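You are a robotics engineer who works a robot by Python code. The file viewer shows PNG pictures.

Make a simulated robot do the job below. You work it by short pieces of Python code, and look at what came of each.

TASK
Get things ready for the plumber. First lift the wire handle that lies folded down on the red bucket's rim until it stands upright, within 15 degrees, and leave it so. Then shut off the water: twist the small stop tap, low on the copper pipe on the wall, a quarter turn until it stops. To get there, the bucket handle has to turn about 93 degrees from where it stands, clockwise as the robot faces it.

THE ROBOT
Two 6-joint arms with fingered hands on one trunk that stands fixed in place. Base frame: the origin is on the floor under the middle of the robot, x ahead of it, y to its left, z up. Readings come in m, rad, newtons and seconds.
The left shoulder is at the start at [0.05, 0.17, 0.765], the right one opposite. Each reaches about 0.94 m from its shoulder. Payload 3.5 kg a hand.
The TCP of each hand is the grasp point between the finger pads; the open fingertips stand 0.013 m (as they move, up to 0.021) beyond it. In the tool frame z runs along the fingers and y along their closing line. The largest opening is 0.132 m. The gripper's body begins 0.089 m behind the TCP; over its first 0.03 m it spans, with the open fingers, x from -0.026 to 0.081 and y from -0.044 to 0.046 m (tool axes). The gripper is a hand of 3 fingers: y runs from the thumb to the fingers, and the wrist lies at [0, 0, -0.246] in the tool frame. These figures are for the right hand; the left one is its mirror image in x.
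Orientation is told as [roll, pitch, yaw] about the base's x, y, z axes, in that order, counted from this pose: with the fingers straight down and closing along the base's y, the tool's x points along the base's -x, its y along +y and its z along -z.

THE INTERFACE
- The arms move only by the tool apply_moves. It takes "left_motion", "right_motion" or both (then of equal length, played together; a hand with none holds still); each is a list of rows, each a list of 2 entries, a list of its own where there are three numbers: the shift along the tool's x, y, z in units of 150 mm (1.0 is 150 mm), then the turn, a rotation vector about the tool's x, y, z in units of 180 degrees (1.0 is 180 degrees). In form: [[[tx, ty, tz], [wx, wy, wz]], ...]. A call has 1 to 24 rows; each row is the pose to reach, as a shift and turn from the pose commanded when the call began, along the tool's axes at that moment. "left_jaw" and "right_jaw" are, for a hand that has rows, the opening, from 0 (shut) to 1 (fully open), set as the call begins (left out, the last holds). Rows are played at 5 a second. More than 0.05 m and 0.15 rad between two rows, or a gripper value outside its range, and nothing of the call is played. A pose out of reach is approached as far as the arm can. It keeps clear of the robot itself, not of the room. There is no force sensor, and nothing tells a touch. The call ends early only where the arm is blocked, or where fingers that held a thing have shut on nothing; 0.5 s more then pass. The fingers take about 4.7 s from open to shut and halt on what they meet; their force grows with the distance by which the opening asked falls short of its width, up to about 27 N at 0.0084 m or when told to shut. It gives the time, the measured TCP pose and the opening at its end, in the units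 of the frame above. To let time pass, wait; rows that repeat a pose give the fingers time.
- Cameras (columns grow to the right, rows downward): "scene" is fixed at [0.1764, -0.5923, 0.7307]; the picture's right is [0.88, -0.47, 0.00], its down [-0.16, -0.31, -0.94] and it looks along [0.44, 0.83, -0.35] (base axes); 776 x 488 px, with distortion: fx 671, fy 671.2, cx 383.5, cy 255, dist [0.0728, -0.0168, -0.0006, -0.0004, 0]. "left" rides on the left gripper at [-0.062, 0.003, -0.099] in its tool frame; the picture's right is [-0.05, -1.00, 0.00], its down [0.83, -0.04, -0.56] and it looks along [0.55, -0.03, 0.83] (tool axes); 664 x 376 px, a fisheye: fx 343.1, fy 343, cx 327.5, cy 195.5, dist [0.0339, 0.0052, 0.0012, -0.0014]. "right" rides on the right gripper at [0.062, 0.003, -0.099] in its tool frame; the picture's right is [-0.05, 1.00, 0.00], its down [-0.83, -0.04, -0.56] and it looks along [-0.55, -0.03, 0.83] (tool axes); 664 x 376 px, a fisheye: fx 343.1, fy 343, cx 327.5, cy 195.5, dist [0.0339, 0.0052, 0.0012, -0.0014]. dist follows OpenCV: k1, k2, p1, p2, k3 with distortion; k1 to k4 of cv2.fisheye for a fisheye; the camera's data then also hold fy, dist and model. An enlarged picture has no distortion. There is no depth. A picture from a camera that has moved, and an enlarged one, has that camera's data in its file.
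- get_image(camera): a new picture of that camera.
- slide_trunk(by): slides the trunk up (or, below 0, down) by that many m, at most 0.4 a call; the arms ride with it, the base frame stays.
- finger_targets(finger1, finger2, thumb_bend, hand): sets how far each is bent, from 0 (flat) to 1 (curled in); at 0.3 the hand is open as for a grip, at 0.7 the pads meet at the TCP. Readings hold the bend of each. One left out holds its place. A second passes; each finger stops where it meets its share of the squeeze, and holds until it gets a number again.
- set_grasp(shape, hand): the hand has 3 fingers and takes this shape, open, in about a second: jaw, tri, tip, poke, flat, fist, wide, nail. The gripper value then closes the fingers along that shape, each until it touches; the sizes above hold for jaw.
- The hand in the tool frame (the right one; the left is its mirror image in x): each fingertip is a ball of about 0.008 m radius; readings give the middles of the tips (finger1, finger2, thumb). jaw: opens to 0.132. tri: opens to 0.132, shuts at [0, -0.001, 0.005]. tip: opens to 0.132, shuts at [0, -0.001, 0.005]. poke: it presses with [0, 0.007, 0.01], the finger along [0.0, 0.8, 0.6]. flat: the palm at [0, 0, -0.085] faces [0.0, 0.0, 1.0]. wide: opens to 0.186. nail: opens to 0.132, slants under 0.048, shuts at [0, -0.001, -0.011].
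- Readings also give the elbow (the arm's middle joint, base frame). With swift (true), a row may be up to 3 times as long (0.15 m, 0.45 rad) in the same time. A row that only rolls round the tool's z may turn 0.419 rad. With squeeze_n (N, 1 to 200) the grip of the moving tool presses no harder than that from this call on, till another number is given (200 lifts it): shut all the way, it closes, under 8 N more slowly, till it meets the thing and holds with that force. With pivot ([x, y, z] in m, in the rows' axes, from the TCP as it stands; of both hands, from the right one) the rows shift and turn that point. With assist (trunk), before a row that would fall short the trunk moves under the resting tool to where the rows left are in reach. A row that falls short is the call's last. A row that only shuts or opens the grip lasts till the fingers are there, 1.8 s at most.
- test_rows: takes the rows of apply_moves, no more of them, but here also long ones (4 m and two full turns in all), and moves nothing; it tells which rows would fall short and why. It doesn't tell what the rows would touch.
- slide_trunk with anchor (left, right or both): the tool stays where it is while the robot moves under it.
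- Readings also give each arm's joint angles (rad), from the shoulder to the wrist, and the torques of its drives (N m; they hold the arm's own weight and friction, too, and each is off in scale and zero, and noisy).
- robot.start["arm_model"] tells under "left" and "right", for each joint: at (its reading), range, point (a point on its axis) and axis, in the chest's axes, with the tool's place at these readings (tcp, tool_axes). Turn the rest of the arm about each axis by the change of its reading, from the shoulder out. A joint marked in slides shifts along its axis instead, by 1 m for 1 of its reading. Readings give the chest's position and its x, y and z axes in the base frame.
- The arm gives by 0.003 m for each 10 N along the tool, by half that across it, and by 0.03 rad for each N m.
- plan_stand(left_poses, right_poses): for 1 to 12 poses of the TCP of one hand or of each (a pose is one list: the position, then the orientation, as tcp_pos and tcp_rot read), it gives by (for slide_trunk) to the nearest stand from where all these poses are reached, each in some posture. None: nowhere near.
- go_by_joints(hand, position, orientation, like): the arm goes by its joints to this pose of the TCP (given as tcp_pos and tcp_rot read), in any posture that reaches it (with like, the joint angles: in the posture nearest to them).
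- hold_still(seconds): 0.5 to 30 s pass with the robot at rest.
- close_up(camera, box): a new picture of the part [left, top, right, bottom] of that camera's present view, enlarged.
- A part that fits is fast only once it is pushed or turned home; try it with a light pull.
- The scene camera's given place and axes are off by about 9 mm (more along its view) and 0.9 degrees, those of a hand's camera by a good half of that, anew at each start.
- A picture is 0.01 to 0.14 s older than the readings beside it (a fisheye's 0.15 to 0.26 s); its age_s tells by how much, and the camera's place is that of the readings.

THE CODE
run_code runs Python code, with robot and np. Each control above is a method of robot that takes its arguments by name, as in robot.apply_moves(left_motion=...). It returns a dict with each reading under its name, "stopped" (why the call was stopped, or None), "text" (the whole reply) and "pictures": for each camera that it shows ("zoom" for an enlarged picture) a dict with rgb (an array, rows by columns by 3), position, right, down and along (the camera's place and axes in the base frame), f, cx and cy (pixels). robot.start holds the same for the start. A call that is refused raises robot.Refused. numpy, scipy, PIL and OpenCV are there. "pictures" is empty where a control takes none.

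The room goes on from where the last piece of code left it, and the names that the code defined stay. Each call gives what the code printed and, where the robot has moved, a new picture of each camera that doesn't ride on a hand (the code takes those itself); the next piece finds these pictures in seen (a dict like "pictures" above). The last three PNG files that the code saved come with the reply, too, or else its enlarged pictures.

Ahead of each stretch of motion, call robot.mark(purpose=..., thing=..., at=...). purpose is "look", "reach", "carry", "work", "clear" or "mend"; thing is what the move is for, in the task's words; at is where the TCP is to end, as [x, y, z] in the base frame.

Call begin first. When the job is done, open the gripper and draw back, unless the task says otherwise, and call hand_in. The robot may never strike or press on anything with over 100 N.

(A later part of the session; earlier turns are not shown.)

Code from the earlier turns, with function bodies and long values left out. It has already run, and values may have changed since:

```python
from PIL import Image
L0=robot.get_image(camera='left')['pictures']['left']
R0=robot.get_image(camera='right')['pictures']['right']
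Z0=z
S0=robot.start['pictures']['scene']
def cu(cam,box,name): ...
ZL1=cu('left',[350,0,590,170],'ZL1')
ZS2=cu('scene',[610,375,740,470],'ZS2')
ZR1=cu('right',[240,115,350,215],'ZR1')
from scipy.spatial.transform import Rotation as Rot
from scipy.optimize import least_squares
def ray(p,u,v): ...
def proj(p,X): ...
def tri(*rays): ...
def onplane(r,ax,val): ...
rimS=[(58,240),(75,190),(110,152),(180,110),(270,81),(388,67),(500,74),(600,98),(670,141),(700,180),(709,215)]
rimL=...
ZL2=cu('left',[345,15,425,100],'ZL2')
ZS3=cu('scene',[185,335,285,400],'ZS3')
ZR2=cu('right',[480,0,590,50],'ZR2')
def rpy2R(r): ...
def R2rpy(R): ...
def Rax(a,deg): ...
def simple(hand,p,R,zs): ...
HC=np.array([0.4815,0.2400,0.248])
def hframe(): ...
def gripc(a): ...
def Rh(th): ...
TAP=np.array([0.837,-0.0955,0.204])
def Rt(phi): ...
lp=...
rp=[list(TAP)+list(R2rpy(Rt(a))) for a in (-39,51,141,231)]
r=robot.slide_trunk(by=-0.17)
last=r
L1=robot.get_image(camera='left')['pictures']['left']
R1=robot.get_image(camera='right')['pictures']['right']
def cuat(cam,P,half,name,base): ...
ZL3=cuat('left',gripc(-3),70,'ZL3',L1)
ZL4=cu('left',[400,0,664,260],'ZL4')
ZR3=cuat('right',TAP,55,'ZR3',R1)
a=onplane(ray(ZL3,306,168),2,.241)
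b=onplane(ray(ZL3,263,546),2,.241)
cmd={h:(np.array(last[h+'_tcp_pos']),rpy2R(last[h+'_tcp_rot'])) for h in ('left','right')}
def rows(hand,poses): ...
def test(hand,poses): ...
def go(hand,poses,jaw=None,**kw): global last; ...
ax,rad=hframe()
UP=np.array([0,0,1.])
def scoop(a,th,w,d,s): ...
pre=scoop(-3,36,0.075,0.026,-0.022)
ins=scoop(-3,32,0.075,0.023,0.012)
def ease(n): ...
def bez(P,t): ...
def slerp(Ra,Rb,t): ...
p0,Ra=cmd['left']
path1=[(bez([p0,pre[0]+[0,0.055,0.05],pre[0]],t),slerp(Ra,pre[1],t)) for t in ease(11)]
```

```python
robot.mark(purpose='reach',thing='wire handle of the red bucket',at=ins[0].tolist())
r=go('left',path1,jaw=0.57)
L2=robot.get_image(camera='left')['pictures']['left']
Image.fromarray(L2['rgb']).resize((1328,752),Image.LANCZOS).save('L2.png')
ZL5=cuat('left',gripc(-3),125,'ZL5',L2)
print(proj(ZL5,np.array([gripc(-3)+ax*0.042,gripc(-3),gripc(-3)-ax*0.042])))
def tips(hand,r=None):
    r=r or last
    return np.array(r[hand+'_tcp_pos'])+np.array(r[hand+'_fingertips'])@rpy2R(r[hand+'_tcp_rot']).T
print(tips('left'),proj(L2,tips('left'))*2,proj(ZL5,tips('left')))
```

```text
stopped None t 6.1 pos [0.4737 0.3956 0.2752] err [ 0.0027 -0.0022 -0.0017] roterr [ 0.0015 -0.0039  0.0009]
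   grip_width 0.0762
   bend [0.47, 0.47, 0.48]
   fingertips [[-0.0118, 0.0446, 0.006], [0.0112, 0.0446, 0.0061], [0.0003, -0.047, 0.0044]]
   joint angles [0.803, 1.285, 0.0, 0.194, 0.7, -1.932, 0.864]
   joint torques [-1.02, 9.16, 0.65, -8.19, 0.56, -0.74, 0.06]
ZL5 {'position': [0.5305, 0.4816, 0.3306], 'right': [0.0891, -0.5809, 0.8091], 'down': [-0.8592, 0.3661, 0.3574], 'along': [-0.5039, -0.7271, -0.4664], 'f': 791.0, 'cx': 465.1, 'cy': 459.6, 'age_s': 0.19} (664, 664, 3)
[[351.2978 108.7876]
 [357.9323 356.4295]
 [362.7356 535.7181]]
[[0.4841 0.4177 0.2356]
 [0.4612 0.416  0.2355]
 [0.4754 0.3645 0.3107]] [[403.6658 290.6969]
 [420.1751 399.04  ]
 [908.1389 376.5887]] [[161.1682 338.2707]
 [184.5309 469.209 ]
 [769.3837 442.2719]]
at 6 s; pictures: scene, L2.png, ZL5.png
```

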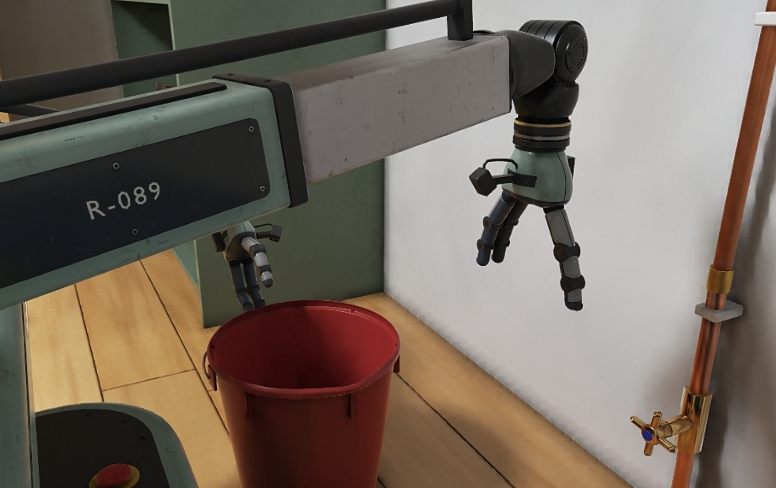

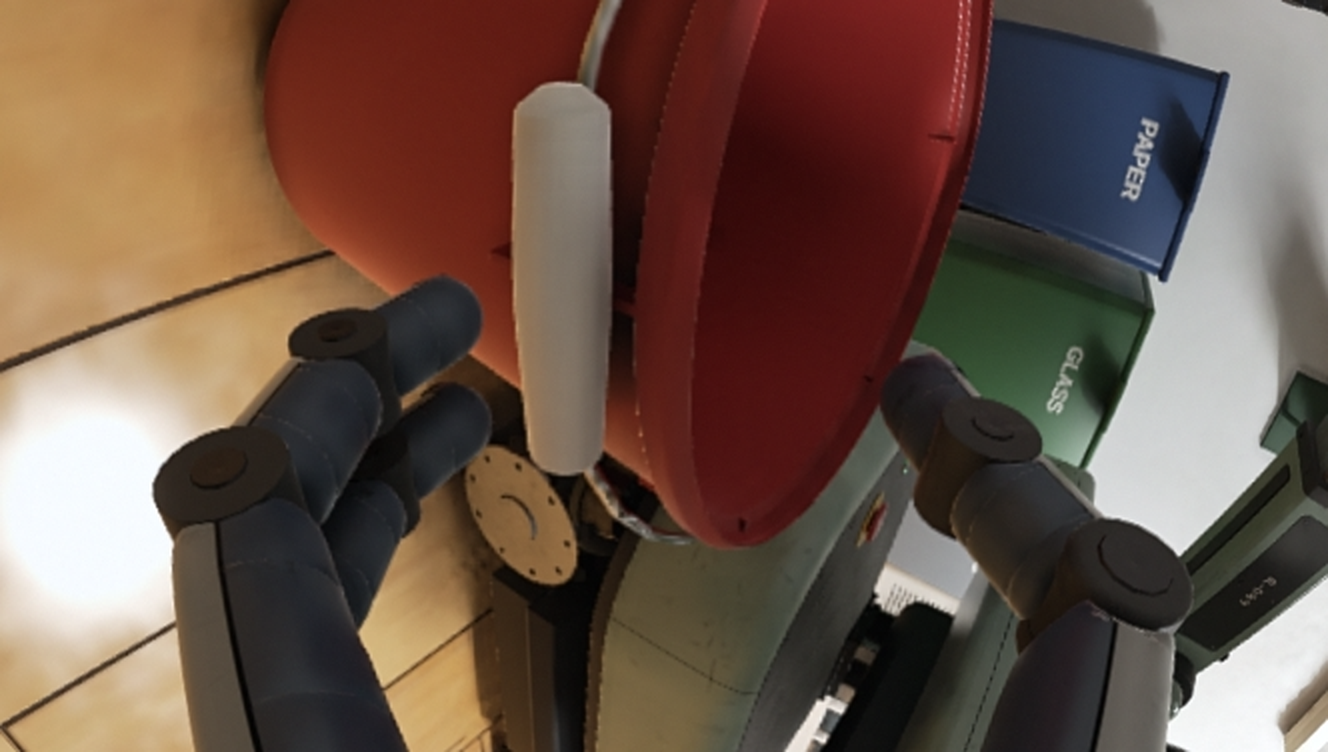

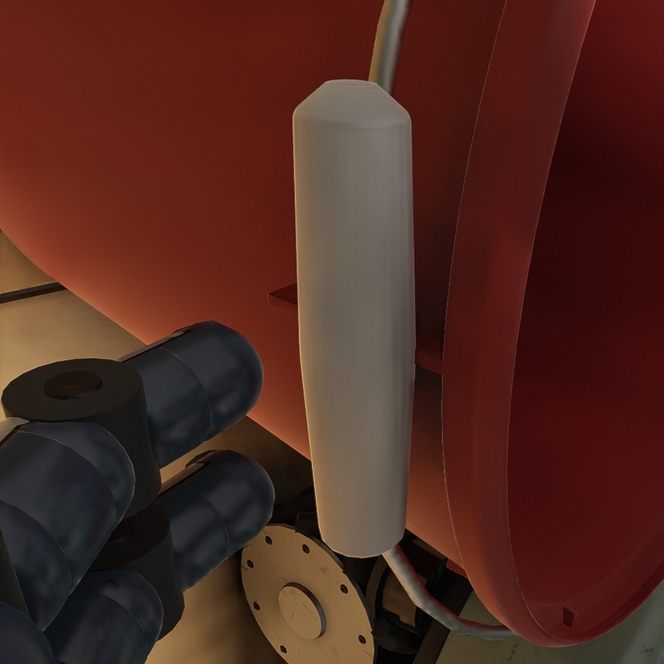

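```python
S2=seen['scene'];st2=last
R2=robot.get_image(camera='right')['pictures']['right']
ZS4=cuat('scene',np.array(last['right_tcp_pos']),65,'ZS4',S2)
print(proj(ZS4,tips('right')))
ZR4=cu('right',[460,100,580,220],'ZR4');print(proj(ZR4,tips('right')))
ZR5=cu('right',[70,130,190,250],'ZR5');print(proj(ZR5,tips('right')))
print(proj(L0,tips('left',robot.start))*2, proj(R0,tips('right',robot.start))*2)
print(proj(S0,tips('left',robot.start)), proj(S0,tips('right',robot.start)))
```

```text
ZS4 {'position': [0.1764, -0.5923, 0.7307], 'right': [0.8813, -0.4726, 0.0], 'down': [-0.1641, -0.306, -0.9378], 'along': [0.4432, 0.8265, -0.3472], 'f': 2520.6, 'cx': -137.2, 'cy': 161.2, 'age_s': 0.051} (487, 776, 3)
[[219.7297 190.8083]
 [278.3186 177.7663]
 [556.8179 340.7989]]
ZR4 {'position': [0.6038, -0.0212, 0.5311], 'right': [0.0522, 0.9987, -0.0018], 'down': [0.8313, -0.0425, 0.5541], 'along': [0.5533, -0.0304, -0.8324], 'f': 1323.4, 'cx': -535.9, 'cy': 502.1, 'age_s': 0.202} (664, 664, 3)
[[  316.6054   309.1079]
 [  240.7832   540.9739]
 [-1322.9313   509.2974]]
ZR5 {'position': [0.6038, -0.0212, 0.5311], 'right': [0.0522, 0.9987, -0.0018], 'down': [0.8313, -0.0425, 0.5541], 'along': [0.5533, -0.0304, -0.8324], 'f': 1336.5, 'cx': 1226.3, 'cy': 358.7, 'age_s': 0.202} (664, 664, 3)
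[[2087.2441  163.7975]
 [2010.6714  397.9587]
 [ 431.4781  365.9687]]
[[ 260.448   291.1456]
 [ 288.9616  401.6021]
 [1036.2225  384.2728]] [[1056.4104  285.85  ]
 [1028.7147  395.7014]
 [ 281.9337  380.1235]]
[[237.9709  83.7137]
 [223.4523  83.8237]
 [260.2288  93.0491]] [[485.9011 126.7988]
 [502.7157 124.7553]
 [585.9687 146.4689]]
at 6 s; pictures: ZS4.png, ZR4.png, ZR5.png
```

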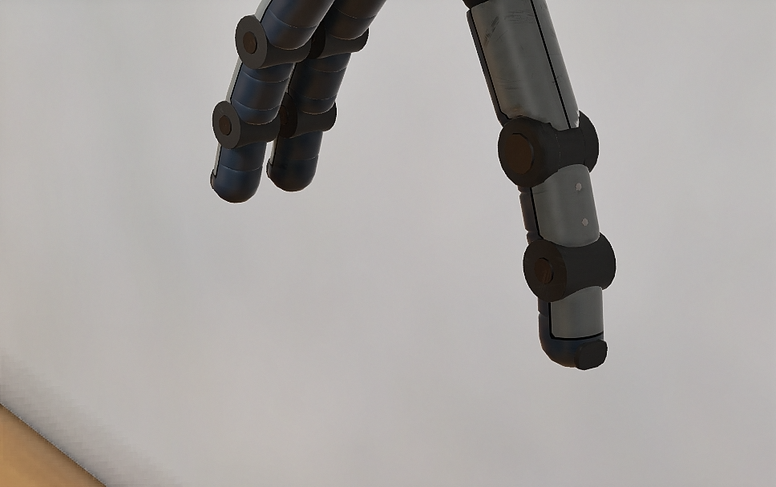

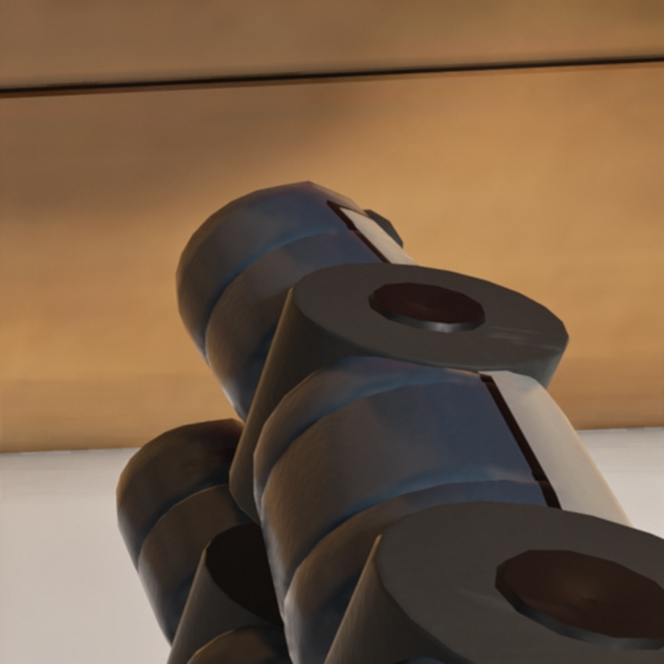

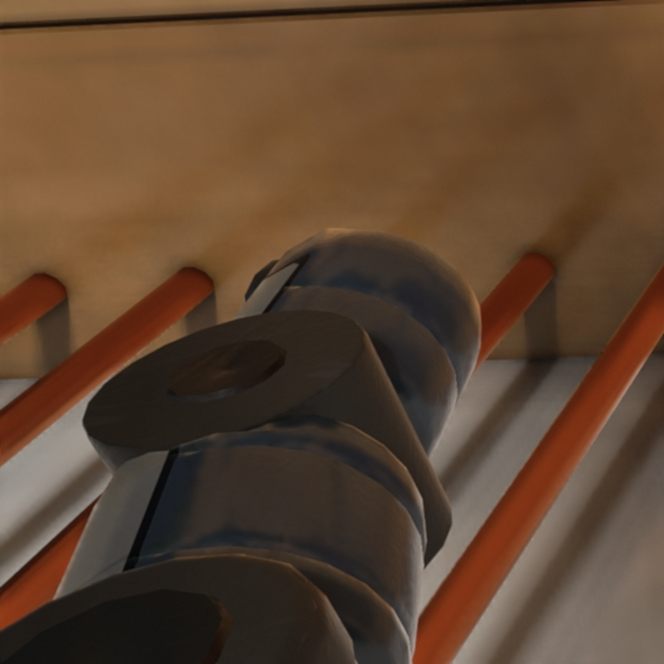

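```python
h=lambda u,v:((u-.5)/2,(v-.5)/2)
# known: (cam, pic, view id, uv, X, sigma_m)
known=[]
for uv,X in zip([(236,179),(292,168),(571,337)],tips('right',st2)): known.append(('scene',ZS4,uv,X,0.0015))
for uv,X in zip([(243,75),(229,76),(266,86)],tips('left',robot.start)): known.append(('scene',S0,uv,X,0.002))
for uv,X in zip([(492,123),(508,122),(593,144)],tips('right',robot.start)): known.append(('scene',S0,uv,X,0.002))
CT={'left':(np.array([-0.062,0.003,-0.099]),),'right':(np.array([0.062,0.003,-0.099]),)}
def camR(p): return np.stack([p['right'],p['down'],p['along']],1)
CR={'left':rpy2R([0.001,0.001,0.001]).T@camR(L0),'right':rpy2R([0.001,0,-0.001]).T@camR(R0)}
def tool2base(cam,p,x): 
    Rtool=camR(p)@CR[cam].T
    return p['position']+Rtool@(np.array(x)-CT[cam][0])
for uv,x in zip([h(297,312),h(324,411),h(1043,403)],robot.start['left_fingertips']): known.append(('left',L0,uv,tool2base('left',L0,x),0.001))
for uv,x in zip([h(443,314),h(457,418),h(922,393)],st2['left_fingertips']): known.append(('left',L2,uv,tool2base('left',L2,x),0.001))
for p,uv,x in zip([ZR4,ZR4,ZR5],[(283,282),(208,507),(368,333)],st2['right_fingertips']): known.append(('right',p,uv,tool2base('right',p,x),0.001))
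obs={'wa':[('left',ZL2,(337,118)),('left',ZL3,(339,160)),('left',ZL5,(380,88))],
 'wb':[('left',ZL2,(304,573)),('left',ZL3,(290,552)),('left',ZL5,(388,545))],
 'ga':[('left',ZL2,(305,118)),('left',ZL3,(306,163)),('left',ZL5,(351,95))],
 'gb':[('left',ZL2,(274,578)),('left',ZL3,(263,553)),('left',ZL5,(362,547))],
 'pfar':[('left',ZL1,(358,45)),('left',ZL4,(362,25)),('right',ZR2,(245,334))],
 'lug':[('left',ZL1,(391,53)),('left',ZL4,(407,34)),('right',ZR2,(184,320))],
 'n1':[('left',ZL2,(358,377)),('left',ZL3,(355,396)),('scene',Z0,(267,103))],
 'n2':[('left',ZL1,(160,505)),('left',ZL4,(100,499)),('left',ZL5,(624,614)),('scene',ZS3,(220,84))],
 'n3':[('right',ZR2,(521,186)),('scene',Z0,(546,103))],
 'n4':[('left',ZL1,(501,334)),('left',ZL4,(460,339)),('left',L2,h(941,136))],
 'cap':[('scene',ZS2,(250,311)),('right',ZR1,(305,175)),('right',ZR3,(349,279))],
 'top':[('scene',ZS2,(304,200)),('right',ZR1,(289,260)),('right',ZR3,(322,410))],
 'bot':[('scene',ZS2,(251,400)),('right',ZR1,(329,157)),('right',ZR3,(385,231))],
 '+y':[('scene',ZS2,(184,228)),('right',ZR1,(422,207)),('right',ZR3,(503,319))],
 '-y':[('scene',ZS2,(377,379)),('right',ZR1,(198,208)),('right',ZR3,(209,316))]}
def corr(p,c):
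    q=dict(p);Rc=camR(p);q['position']=p['position']+Rc@c[:3]
    Rn=Rc@Rot.from_rotvec(c[3:6]).as_matrix();q['right'],q['down'],q['along']=Rn.T;return q
def bundle(obs,known):
    cams=['scene','left','right'];names=list(obs)
    key=lambda c,p:(c,)+tuple(np.round(p['position'],4))
    views=sorted({key(c,p) for o in obs.values() for c,p,_ in o if c!='scene'})
    loc={}
    def lray(p,uv):
        k=(id(p),uv)
        if k not in loc: loc[k]=camR(p).T@ray(p,*uv)[1]
        return loc[k]
    def miss(p,c,uv,X):
        Rc=camR(p);o=p['position']+Rc@c[:3];d=Rc@Rot.from_rotvec(c[3:6]).apply(lray(p,uv));return np.cross(X-o,d)
    x0=np.concatenate([np.zeros(18+6*len(views))]+[tri(*[ray(p,*uv) for _,p,uv in obs[n]])[0] for n in names])
    def f(x):
        C=x[:18].reshape(3,6);V=x[18:18+6*len(views)].reshape(-1,6);P=x[18+6*len(views):].reshape(-1,3)
        res=[C[0]/[.005,.005,.008,.009,.009,.009],C[1]/[.003,.003,.004,.005,.005,.005],C[2]/[.003,.003,.004,.005,.005,.005],(V/[.001,.001,.001,.0015,.0015,.0015]).ravel()]
        for c,p,uv,X,s in known: res.append(miss(p,C[cams.index(c)],uv,X)/s)
        for i,n in enumerate(names):
            for c,p,uv in obs[n]:
                cc=C[cams.index(c)]+(V[views.index(key(c,p))] if c!='scene' else 0)
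                res.append(miss(p,cc,uv,P[i])/0.001)
        return np.concatenate(res)
    s=least_squares(f,x0);x=s.x
    sd=np.sqrt(np.diag(np.linalg.inv(s.jac.T@s.jac)))[18+6*len(views):].reshape(-1,3)
    C=dict(zip(cams,x[:18].reshape(3,6)));P=dict(zip(names,x[18+6*len(views):].reshape(-1,3)))
    print('cost',s.cost,'max',np.abs(s.fun).max());[print(k,v) for k,v in C.items()];[print(k,v,sd[i]) for i,(k,v) in enumerate(P.items())]
    return C,P
C,P=bundle(obs,known)
Z0c,ZL1c=corr(Z0,C['scene']),corr(ZL1,C['left'])
for zz in (0.26,0.27,0.28):
    out=[]
    for p,pts in ((Z0c,rimS),(ZL1c,rimL)):
        Q=np.array([onplane(ray(p,*q),2,zz) for q in pts])[:,:2]
        out.append(least_squares(lambda c:np.linalg.norm(Q-c[:2],axis=1)-c[2],[.5,.1,.13]).x)
    print(zz,out)
print('near pivot',onplane(ray(corr(ZS3,C['scene']),188,319),2,P['pfar'][2]),'grip',(P['ga']+P['gb'])/2)
```

```text
cost 75.47942398706897 max 3.803051809400007
scene [ 0.0043 -0.0024  0.0097 -0.0072 -0.0105 -0.0067]
left [-0.0064 -0.0044 -0.0055 -0.0047  0.003   0.0015]
right [ 0.0035 -0.0003  0.0001 -0.0034  0.001  -0.0003]
wa [0.519  0.3801 0.2298] [0.001  0.0016 0.0023]
wb [0.4292 0.3752 0.2332] [0.0015 0.0016 0.002 ]
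ga [0.5183 0.3867 0.2295] [0.0011 0.0016 0.0024]
gb [0.4275 0.3803 0.2293] [0.0015 0.0015 0.0021]
pfar [0.6319 0.2524 0.2483] [0.0012 0.0014 0.0021]
lug [0.6288 0.2318 0.249 ] [0.0012 0.0014 0.0021]
n1 [0.4773 0.3744 0.2596] [0.0011 0.0013 0.0015]
n2 [0.3688 0.3003 0.2611] [0.0012 0.0014 0.0011]
n3 [0.5985 0.3164 0.2579] [0.0014 0.003  0.0024]
n4 [0.4938 0.0943 0.2407] [0.0014 0.0025 0.002 ]
cap [ 0.8269 -0.0896  0.2036] [0.0023 0.0015 0.0026]
top [ 0.8364 -0.0921  0.2347] [0.0023 0.0014 0.0024]
bot [ 0.8361 -0.087   0.1717] [0.0024 0.0016 0.0028]
+y [ 0.836  -0.059   0.2069] [0.0023 0.0015 0.0026]
-y [ 0.8371 -0.1205  0.1999] [0.0024 0.0015 0.0026]
0.26 [array([0.4924, 0.2546, 0.14  ]), array([0.4836, 0.2393, 0.1409])]
0.27 [array([0.4858, 0.2367, 0.137 ]), array([0.4853, 0.2443, 0.1378])]
0.28 [array([0.4793, 0.2188, 0.134 ]), array([0.4871, 0.2493, 0.1347])]
near pivot [0.3439 0.2324 0.2483] grip [0.4729 0.3835 0.2294]
at 6 s; pictures: none, as the robot has not moved
```

```python
obs.pop('n4')
C,P=bundle(obs,known)
Z0c,ZL1c=corr(Z0,C['scene']),corr(ZL1,C['left'])
for zz in (0.26,0.27):
    out=[]
    for p,pts in ((Z0c,rimS),(ZL1c,rimL)):
        Q=np.array([onplane(ray(p,*q),2,zz) for q in pts])[:,:2]
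        out.append(least_squares(lambda c:np.linalg.norm(Q-c[:2],axis=1)-c[2],[.5,.1,.13]).x)
    print(zz,out)
pn=onplane(ray(corr(ZS3,C['scene']),188,319),2,P['pfar'][2])
print('near pivot',pn,'mid',(pn+P['pfar'])/2,'yaw',np.degrees(np.arctan2(*(P['pfar']-pn)[[1,0]])),'grip',(P['ga']+P['gb'])/2)
# grip mid section: two silhouette planes per view
def midplane(p,l,rr):
    p=corr(p,C['left']);o,d1=ray(p,*l);_,d2=ray(p,*rr)
    f=lambda d:np.array([d@rad,d[2]])/np.hypot(d@rad,d[2])
    d=f(d1)+f(d2);d/=np.linalg.norm(d);return np.array([(o-HC)@rad,o[2]]),d,np.arccos(f(d1)@f(d2))
ms=[midplane(ZL2,(238,350),(332,350)),midplane(ZL3,(236,365),(324,365)),midplane(ZL5,(300,355),(416,355))]
A=sum(np.eye(2)-np.outer(d,d) for o,d,a in ms);b=sum((np.eye(2)-np.outer(d,d))@o for o,d,a in ms);g=np.linalg.solve(A,b)
print(g,[np.linalg.norm(g-o)*a for o,d,a in ms])
```

```text
cost 73.51863506399118 max 4.035734018396631
scene [ 0.0042 -0.0022  0.0097 -0.0071 -0.0104 -0.0069]
left [-0.0063 -0.0042 -0.0057 -0.0027  0.0024  0.0035]
right [ 0.0035 -0.0003  0.0001 -0.0035  0.001  -0.0004]
wa [0.5193 0.3796 0.2294] [0.0011 0.0017 0.0023]
wb [0.4293 0.3749 0.2328] [0.0015 0.0016 0.0021]
ga [0.5185 0.3862 0.229 ] [0.0011 0.0016 0.0024]
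gb [0.4276 0.38   0.2288] [0.0015 0.0016 0.0021]
pfar [0.6318 0.2519 0.2491] [0.0012 0.0014 0.0022]
lug [0.6287 0.2314 0.2498] [0.0012 0.0014 0.0021]
n1 [0.4774 0.3742 0.2596] [0.0011 0.0013 0.0015]
n2 [0.3688 0.3001 0.2609] [0.0012 0.0014 0.0012]
n3 [0.5985 0.3163 0.258 ] [0.0014 0.003  0.0024]
cap [ 0.8269 -0.0897  0.2037] [0.0023 0.0015 0.0026]
top [ 0.8364 -0.0922  0.2348] [0.0023 0.0014 0.0024]
bot [ 0.8361 -0.0871  0.1718] [0.0024 0.0016 0.0028]
+y [ 0.8361 -0.059   0.2069] [0.0023 0.0015 0.0026]
-y [ 0.8371 -0.1206  0.1999] [0.0024 0.0015 0.0026]
0.26 [array([0.4924, 0.2545, 0.14  ]), array([0.4839, 0.239 , 0.141 ])]
0.27 [array([0.4859, 0.2366, 0.137 ]), array([0.4857, 0.2439, 0.1379])]
near pivot [0.3437 0.231  0.2491] mid [0.4877 0.2414 0.2491] yaw 4.160454673001569 grip [0.4731 0.3831 0.2289]
[0.1473 0.2373] [np.float64(0.019067089564124572), np.float64(0.01947266429261899), np.float64(0.020889815308053818)]
at 6 s; pictures: none, as the robot has not moved
```

```python
cmd['left']=(cmd['left'][0]+[0.001,-0.001,-0.0012],cmd['left'][1])
HC=np.array([0.4855,0.2425,0.247]);HY=4.0;HR=0.1445
ax,rad=hframe()
def er(a): a=np.radians(a);return np.cos(a)*rad+np.sin(a)*UP
def et(a): a=np.radians(a);return -np.sin(a)*rad+np.cos(a)*UP
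def bytip(T,th,ty=0.0446,tz=0.006):
    R=Rh(th);return (T-R@[0,ty,tz],R)
def rz(r,z): return np.array([*(HC+r*rad)[:2],z])
path2=[bytip(rz(*q),36) for q in [(0.168,0.226),(0.158,0.217),(0.148,0.2135),(0.142,0.215)]]
path2+=[bytip(gripc(a)-0.0184*et(a)-0.0025*er(a),36) for a in (-3,1,6,11,16,20,23)]
print(gripc(-4),[np.round(p,4) for p,_ in path2])
robot.mark(purpose='reach',thing='wire handle of the red bucket',at=path2[3][0].tolist())
print(robot.test_rows(left_motion=rows('left',path2))['text'])
r=go('left',path2[:4])
L3=robot.get_image(camera='left')['pictures']['left']
ZL6=cuat('left',gripc(-3),125,'ZL6',L3)
print(tips('left'))
```

```text
[0.4754 0.3863 0.2369] [array([0.4753, 0.3888, 0.2656]), array([0.476 , 0.3788, 0.2566]), array([0.4767, 0.3688, 0.2531]), array([0.4771, 0.3628, 0.2546]), array([0.4772, 0.3617, 0.2608]), array([0.4771, 0.3631, 0.2707]), array([0.477 , 0.364 , 0.2832]), array([0.477 , 0.3637, 0.2956]), array([0.4771, 0.3624, 0.3081]), array([0.4772, 0.3606, 0.3179]), array([0.4774, 0.3588, 0.3252])]
every row is in reach
left fingertips at the last pose, as now bent (base frame): [[0.488, 0.382, 0.286], [0.464, 0.38, 0.286], [0.479, 0.328, 0.361]]
stopped None t 7.7 pos [0.4779 0.3623 0.2543] err [ 0.0008 -0.0005 -0.0003] roterr [-0.0005 -0.0019  0.0023]
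   grip_width 0.0764
   bend [0.47, 0.47, 0.48]
   fingertips [[-0.012, 0.0457, 0.0053], [0.0127, 0.0445, 0.0053], [0.0003, -0.047, 0.0044]]
   joint angles [0.759, 1.243, 0.0, 0.18, 0.714, -1.871, 0.867]
   joint torques [-1.97, 9.09, 1.3, -10.89, 0.73, -0.71, 0.06]
ZL6 {'position': [0.5335, 0.4476, 0.3106], 'right': [0.0897, -0.5811, 0.8089], 'down': [-0.859, 0.3658, 0.3582], 'along': [-0.5041, -0.727, -0.4663], 'f': 770.0, 'cx': 566.0, 'cy': 312.9, 'age_s': 0.177} (664, 664, 3)
[[0.4884 0.3857 0.2143]
 [0.4638 0.3833 0.2152]
 [0.4797 0.3311 0.2897]]
at 8 s; pictures: scene, ZL6.png
```

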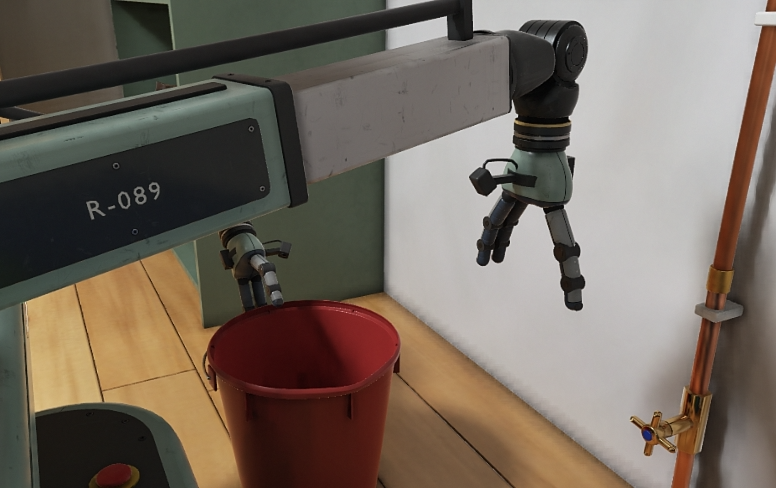

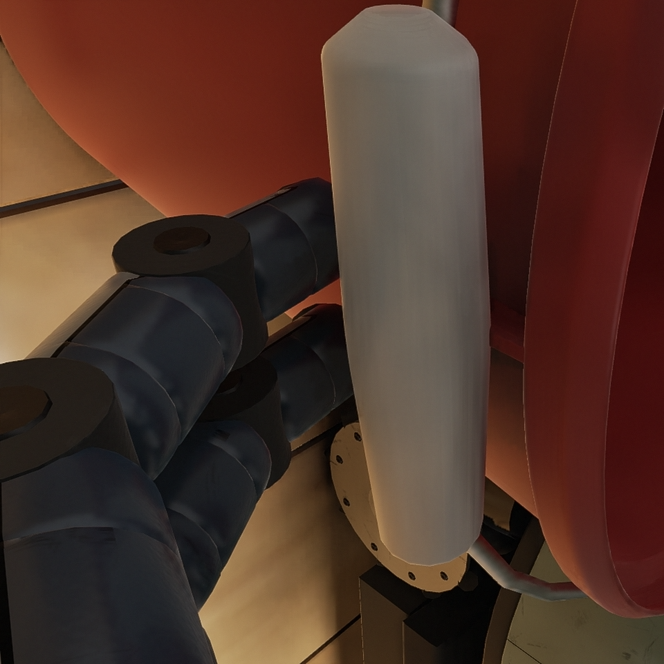

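```python
def gripfrom(p,l,rr,D=0.0208):
    o,d,a=midplane(p,l,rr);g=o+d*D/2/np.sin(a/2)
    return g,np.hypot(g[0],g[1]-HC[2]),np.degrees(np.arctan2(g[1]-HC[2],g[0]))
print(gripfrom(ZL6,(341,300),(490,300)),gripfrom(ZL5,(300,355),(416,355)))
robot.mark(purpose='work',thing='wire handle of the red bucket',at=(gripc(90)+[0,0,0.004]).tolist())
r=go('left',path2[4:])
L4=robot.get_image(camera='left')['pictures']['left']
ZL7=cuat('left',gripc(23),125,'ZL7',L4)
ZS5=cu('scene',[170,225,450,410],'ZS5')
print(tips('left'))
```

```text
(array([0.1425, 0.2375]), np.float64(0.1428061083210611), np.float64(-3.7984103964406684)) (array([0.1452, 0.2377]), np.float64(0.14549615848553643), np.float64(-3.658590032284141))
stopped None t 9.7 pos [0.4752 0.3604 0.3259] err [-0.0022  0.0016  0.0007] roterr [ 0.0025 -0.0027  0.0017]
   grip_width 0.0764
   bend [0.47, 0.47, 0.47]
   fingertips [[-0.012, 0.0457, 0.0053], [0.0116, 0.0462, 0.0058], [0.0003, -0.047, 0.0044]]
   joint angles [0.757, 1.358, 0.0, 0.159, 0.744, -1.958, 0.951]
   joint torques [-0.98, 8.99, 1.38, -6.1, 0.74, -0.87, 0.06]
ZL7 {'position': [0.5316, 0.4471, 0.3827], 'right': [0.0896, -0.5815, 0.8087], 'down': [-0.8598, 0.3646, 0.3574], 'along': [-0.5027, -0.7272, -0.4672], 'f': 774.5, 'cx': 549.9, 'cy': 388.4, 'age_s': 0.182} (664, 664, 3)
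ZS5 {'position': [0.1764, -0.5923, 0.7307], 'right': [0.8813, -0.4726, 0.0], 'down': [-0.1641, -0.306, -0.9378], 'along': [0.4432, 0.8265, -0.3472], 'f': 1774.5, 'cx': 580.2, 'cy': 79.2, 'age_s': 0.043} (487, 776, 3)
[[0.4857 0.3837 0.2858]
 [0.4622 0.3819 0.285 ]
 [0.477  0.3294 0.3614]]
at 10 s; pictures: scene, ZL7.png, ZS5.png
```

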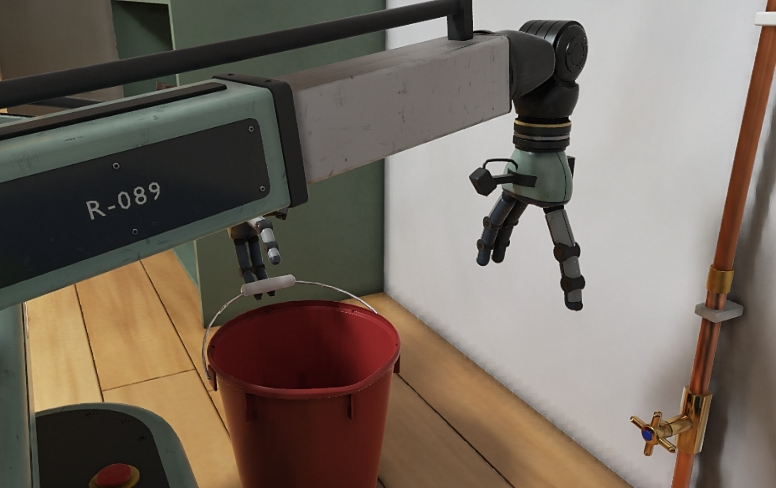

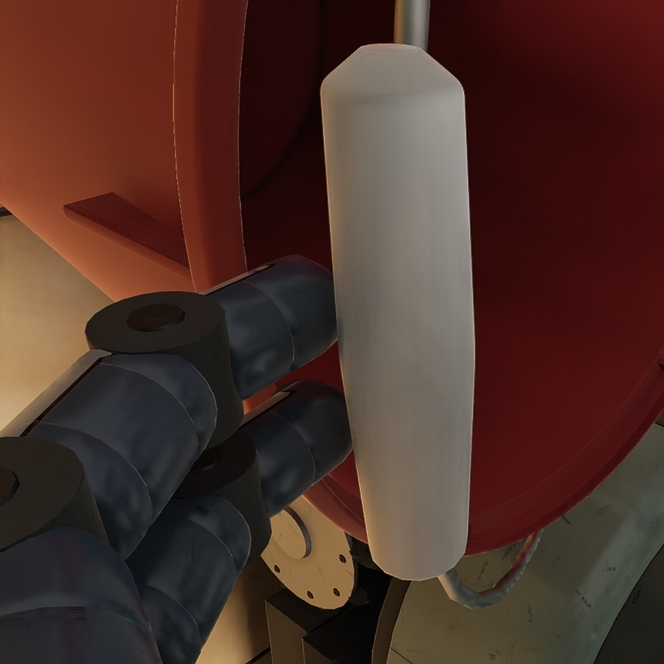

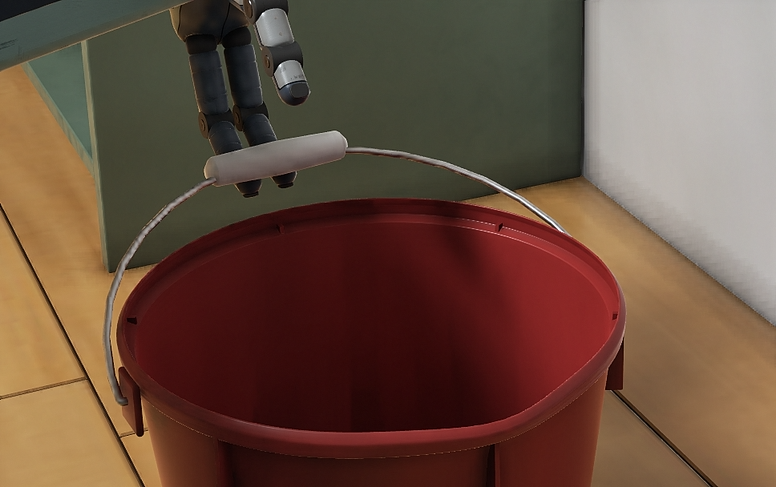

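```python
print(gripfrom(ZL7,(338,338),(475,338)))
HR=0.1435
def pinch(a,th):
    R=Rh(th);return (gripc(a)-R@[0,0,0.004],R)
pa,Ra=cmd['left'];pb,Rb=pinch(35,38)
path3=[(pa+(pb-pa)*t,slerp(Ra,Rb,t)) for t in np.linspace(0,1,9)[1:]]
print(robot.test_rows(left_motion=rows('left',path3))['text'])
r=go('left',path3,jaw=0.0,squeeze_n=8)
L5=robot.get_image(camera='left')['pictures']['left']
ZL8=cuat('left',gripc(35),125,'ZL8',L5)
ZS6=cu('scene',[170,225,450,410],'ZS6')
```

```text
(array([0.1332, 0.3023]), np.float64(0.1441813911771535), np.float64(22.535374605472352))
every row is in reach
left fingertips at the last pose, as now bent (base frame): [[0.487, 0.389, 0.293], [0.463, 0.386, 0.293], [0.479, 0.331, 0.367]]
stopped None t 12.0 pos [0.4766 0.363  0.3325] err [-0.0005  0.0001  0.0007] roterr [ 0.0054 -0.001   0.0043]
   grip_width 0.0438
   bend [0.47, 0.47, 0.67]
   fingertips [[-0.012, 0.0457, 0.0053], [0.0112, 0.045, 0.006], [0.0003, -0.0149, 0.0042]]
   joint angles [0.754, 1.379, 0.0, 0.157, 0.724, -1.953, 0.958]
   joint torques [-1.65, 8.5, 1.18, -5.5, 0.75, -0.66, 0.05]
ZL8 {'position': [0.5326, 0.449, 0.3903], 'right': [0.091, -0.6044, 0.7915], 'down': [-0.8582, 0.3557, 0.3703], 'along': [-0.5053, -0.7129, -0.4863], 'f': 826.1, 'cx': 327.6, 'cy': 387.4, 'age_s': 0.185} (664, 664, 3)
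ZS6 {'position': [0.1764, -0.5923, 0.7307], 'right': [0.8813, -0.4726, 0.0], 'down': [-0.1641, -0.306, -0.9378], 'along': [0.4432, 0.8265, -0.3472], 'f': 1774.5, 'cx': 580.2, 'cy': 79.2, 'age_s': 0.053} (487, 776, 3)
at 12 s; pictures: scene, ZL8.png, ZS6.png
```

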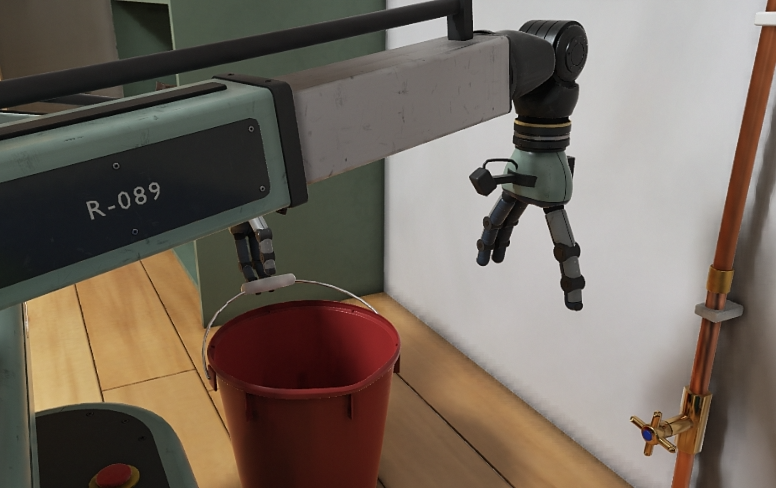

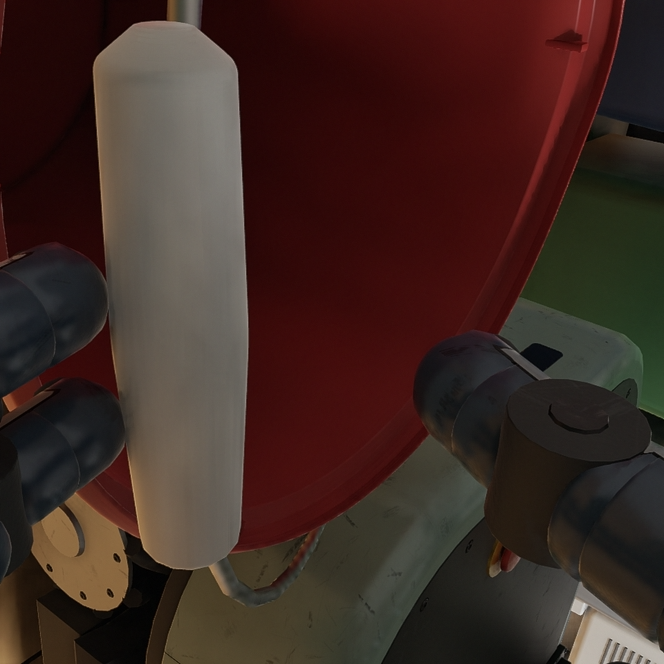

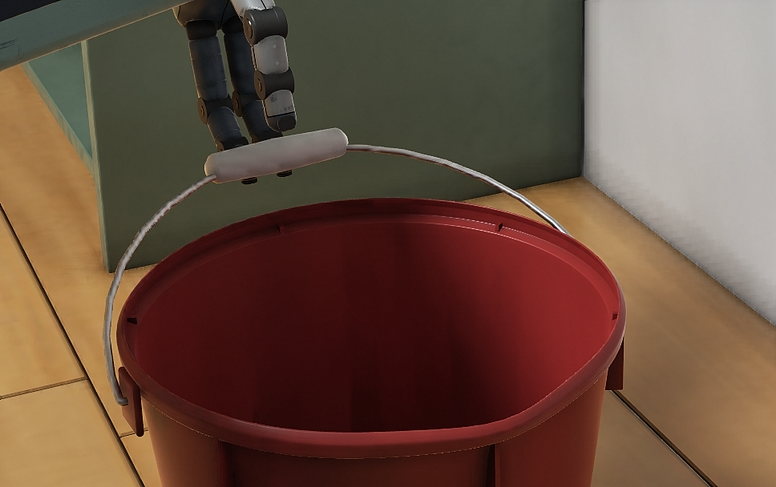

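```python
r=robot.get_image(camera='left');print(r['text']);L6=r['pictures']['left']
ZL9=cuat('left',gripc(30),125,'ZL9',L6)
```

```text
taken
ZL9 {'position': [0.5327, 0.449, 0.3903], 'right': [0.091, -0.6047, 0.7913], 'down': [-0.8581, 0.3556, 0.3704], 'along': [-0.5054, -0.7127, -0.4865], 'f': 812.2, 'cx': 427.8, 'cy': 396.8, 'age_s': 0.187} (664, 664, 3)
at 13 s; pictures: ZL9.png
```

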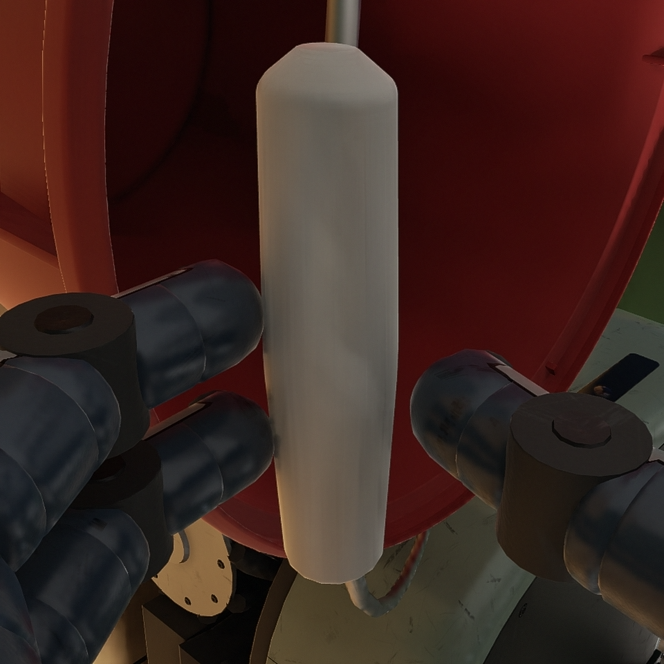

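```python
r=robot.test_rows(left_motion=[[[0,0,0],[0,0,0]]]);print(r['text'],r.keys())
k=[k for k in r if 'fingertips' in k];print(k)
r2=robot.get_image(camera='left');L6=r2['pictures']['left'];print(r2.keys())
ZL9=cuat('left',gripc(30),125,'ZL9',L6)
print(cmd['left'][0])
import re,ast
def tipsnow(hand):
    t=robot.test_rows(**{hand+'_motion':[[[0,0,0],[0,0,0]]]})['text']
    T=np.array(ast.literal_eval(re.search(r'\[\[.*\]\]',t).group(0)))
    return T,(T-cmd[hand][0])@cmd[hand][1]
print(tipsnow('left'))
```

```text
every row is in reach
left fingertips at the last pose, as now bent (base frame): [[0.488, 0.382, 0.301], [0.464, 0.381, 0.301], [0.477, 0.365, 0.331]] dict_keys(['stopped', 'text', 'every row is in reach', 'left fingertips at the last pose, as now bent (base frame)', 'pictures'])
['left fingertips at the last pose, as now bent (base frame)']
dict_keys(['stopped', 'text', 'taken', 'pictures'])
ZL9 {'position': [0.5327, 0.449, 0.3903], 'right': [0.091, -0.6047, 0.7913], 'down': [-0.8581, 0.3556, 0.3704], 'along': [-0.5054, -0.7127, -0.4865], 'f': 812.2, 'cx': 427.8, 'cy': 396.8, 'age_s': 0.187} (664, 664, 3)
[0.4771 0.3629 0.3318]
(array([[0.488, 0.382, 0.301],
       [0.464, 0.381, 0.301],
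       [0.477, 0.365, 0.331]]), array([[-0.0122,  0.0355,  0.0045],
       [ 0.0118,  0.0359,  0.004 ],
       [-0.0001,  0.0019, -0.0012]]))
at 13 s; pictures: scene, ZL9.png
```

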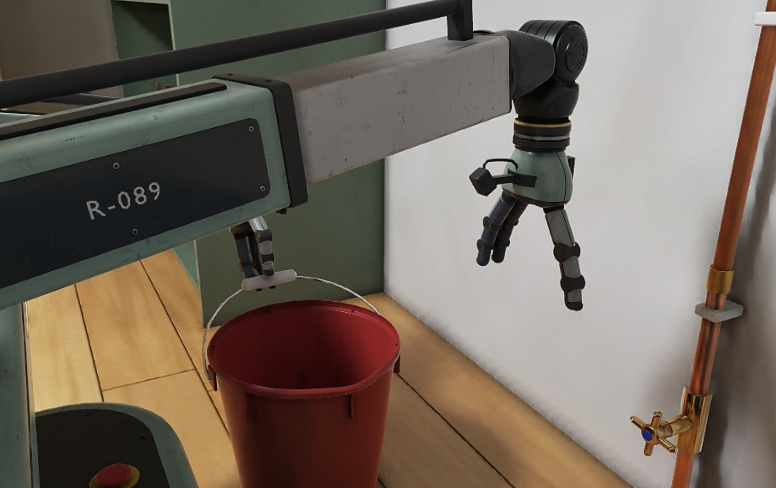

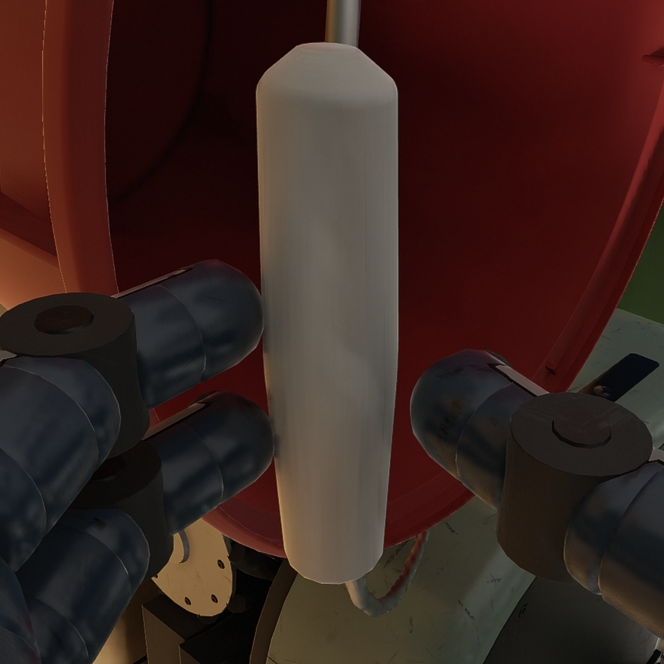

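```python
pa,Ra=cmd['left']
g=pa+Ra@[0,0.019,0.002]-HC;a0=np.degrees(np.arctan2(g[2],g@rad));print(a0,np.linalg.norm(g),gripfrom(ZL9,(265,345),(398,345)))
path4=[]
for t in ease(13):
    M=Rax(ax,(89.3-a0)*t);path4.append((HC+M@(pa-HC),M@Ra))
t=robot.test_rows(left_motion=rows('left',path4))['text'];print(t)
if t.startswith('every'):
    robot.mark(purpose='work',thing='wire handle of the red bucket',at=path4[-1][0].tolist())
    r=go('left',path4)
    L7=robot.get_image(camera='left')['pictures']['left']
    Image.fromarray(L7['rgb']).resize((1328,752),Image.LANCZOS).save('L7.png')
    ZS7=cu('scene',[170,225,450,410],'ZS7')
    print(tips('left'))
```

```text
27.660262003352464 0.14770190019881907 (array([0.1275, 0.3094]), np.float64(0.14199284848409277), np.float64(26.07754873955199))
every row is in reach
left fingertips at the last pose, as now bent (base frame): [[0.496, 0.263, 0.396], [0.472, 0.261, 0.396], [0.486, 0.228, 0.395]]
stopped None t 16.3 pos [0.4874 0.2278 0.397 ] err [0.0007 0.0025 0.0035] roterr [ 0.0002 -0.0005  0.0028]
   grip_width 0.0189
   bend [0.54, 0.54, 0.7]
   fingertips [[-0.0124, 0.035, 0.0052], [0.0117, 0.0335, 0.005], [-0.0006, 0.0036, 0.0025]]
   joint angles [0.035, 1.674, 0.0, 0.023, -0.169, -1.677, 1.583]
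   joint torques [-1.03, 5.79, 1.01, 3.0, -0.02, -0.57, 0.09]
ZS7 {'position': [0.1764, -0.5923, 0.7307], 'right': [0.8813, -0.4726, 0.0], 'down': [-0.1641, -0.306, -0.9378], 'along': [0.4432, 0.8265, -0.3472], 'f': 1774.5, 'cx': 580.2, 'cy': 79.2, 'age_s': 0.04} (487, 776, 3)
[[0.4974 0.2639 0.3977]
 [0.4735 0.2608 0.3977]
 [0.4877 0.2318 0.3951]]
at 16 s; pictures: scene, L7.png, ZS7.png
```

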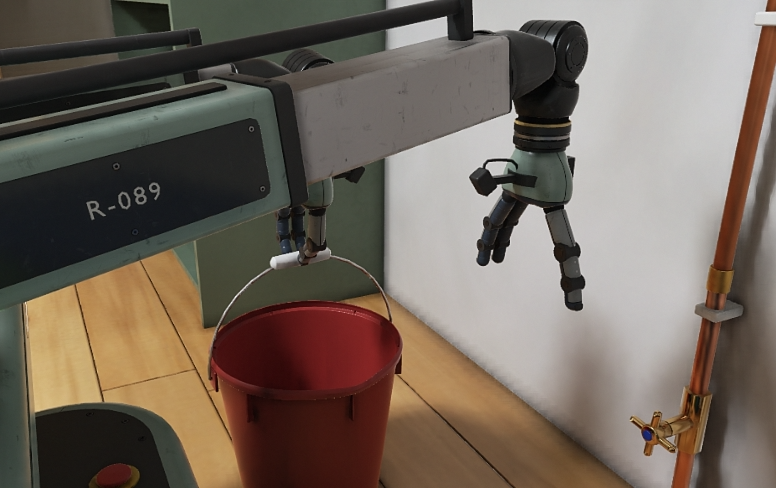

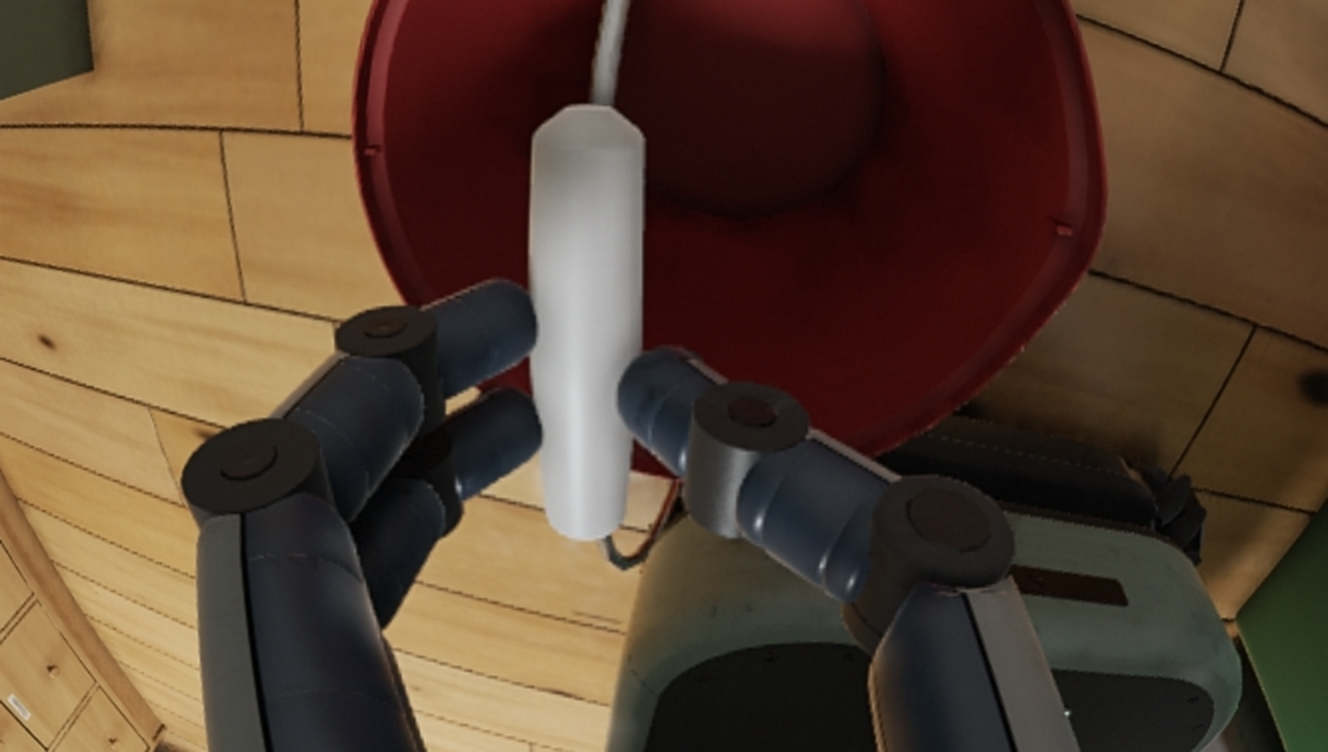

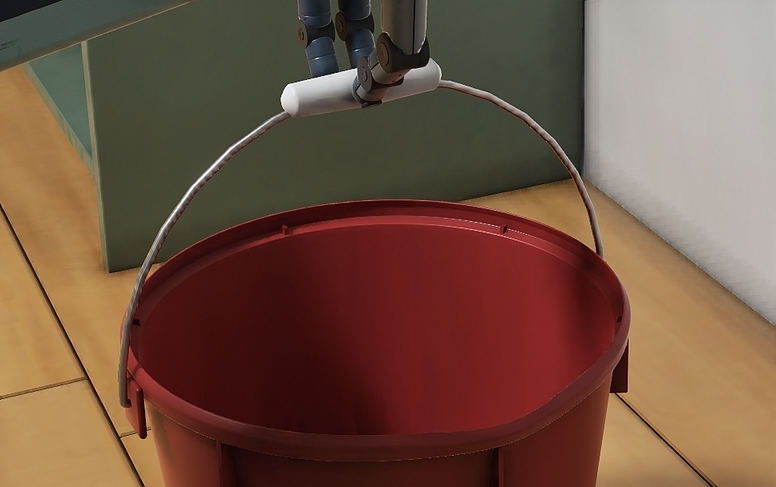

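```python
def hangle(Z,piv,wa,wb):
    Zc=corr(Z,C['scene'])
    pn=onplane(ray(Zc,*piv),2,0.2485)
    c=pn+ax*0.1440
    def f(x):
        pts=[c+ax*s*x[1]+x[2]*er(x[0]) for s in (-1,1)]
        return np.concatenate([(proj(Zc,np.array(pts))-[wa,wb]).ravel(),[(x[2]-0.1365)/0.001]])
    s=least_squares(f,[80,0.045,0.1365]);return pn,s.x,s.fun
print(hangle(ZS5,(121,401),(212,181),(347,150)))
print(hangle(ZS7,(125,403),(288,114),(440,83)))
print(gripfrom(L7,h(530,300),h(644,300)))
```

```text
(array([0.3446, 0.2322, 0.2485]), array([23.0153,  0.0436,  0.1368]), array([ 0.0473, -0.5323,  0.3119,  0.6045,  0.2784]))
(array([0.3459, 0.2293, 0.2485]), array([88.3157,  0.0441,  0.1382]), array([-0.2791,  0.6563, -0.3868,  0.3274,  1.6936]))
(array([0.0055, 0.388 ]), np.float64(0.1411096084317425), np.float64(87.76634044798345))
at 16 s; pictures: none, as the robot has not moved
```

```python
pa,Ra=cmd['left'];pe=np.array([0.48,0.30,0.49]);Re=Rh(90)
path5=[(pa+UP*d,Ra) for d in (0,0,0.0005,0.001,0.003)]
p1=path5[-1][0]
path5+=[(bez([p1,p1+[0,0,0.08],pe],t),slerp(Ra,Re,t)) for t in ease(7)]
t=robot.test_rows(left_motion=rows('left',path5))['text'];print(t)
if t.startswith('every'):
    robot.mark(purpose='clear',thing='wire handle of the red bucket',at=pe.tolist())
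    r=go('left',path5[1:],jaw=0.6)
    L8=robot.get_image(camera='left')['pictures']['left']
    Image.fromarray(L8['rgb']).resize((1328,752),Image.LANCZOS).save('L8.png')
    ZS8=cu('scene',[170,225,450,410],'ZS8')
```

```text
every row is in reach
left fingertips at the last pose, as now bent (base frame): [[0.489, 0.336, 0.486], [0.465, 0.334, 0.486], [0.479, 0.305, 0.489]]
stopped None t 20.7 pos [0.4791 0.3012 0.4882] err [-0.0009  0.0012 -0.0018] roterr [ 0.005  -0.002   0.0048]
   grip_width 0.082
   bend [0.46, 0.46, 0.45]
   fingertips [[-0.0118, 0.0471, 0.0049], [0.0119, 0.0482, 0.0062], [-0.0004, -0.0493, 0.0036]]
   joint angles [0.3, 1.878, 0.0, 0.051, 0.005, -1.878, 1.339]
   joint torques [-0.46, 7.13, 1.16, 12.08, 0.1, -0.09, 0.01]
ZS8 {'position': [0.1764, -0.5923, 0.7307], 'right': [0.8813, -0.4726, 0.0], 'down': [-0.1641, -0.306, -0.9378], 'along': [0.4432, 0.8265, -0.3472], 'f': 1774.5, 'cx': 580.2, 'cy': 79.2, 'age_s': 0.034} (487, 776, 3)
at 21 s; pictures: scene, L8.png, ZS8.png
```

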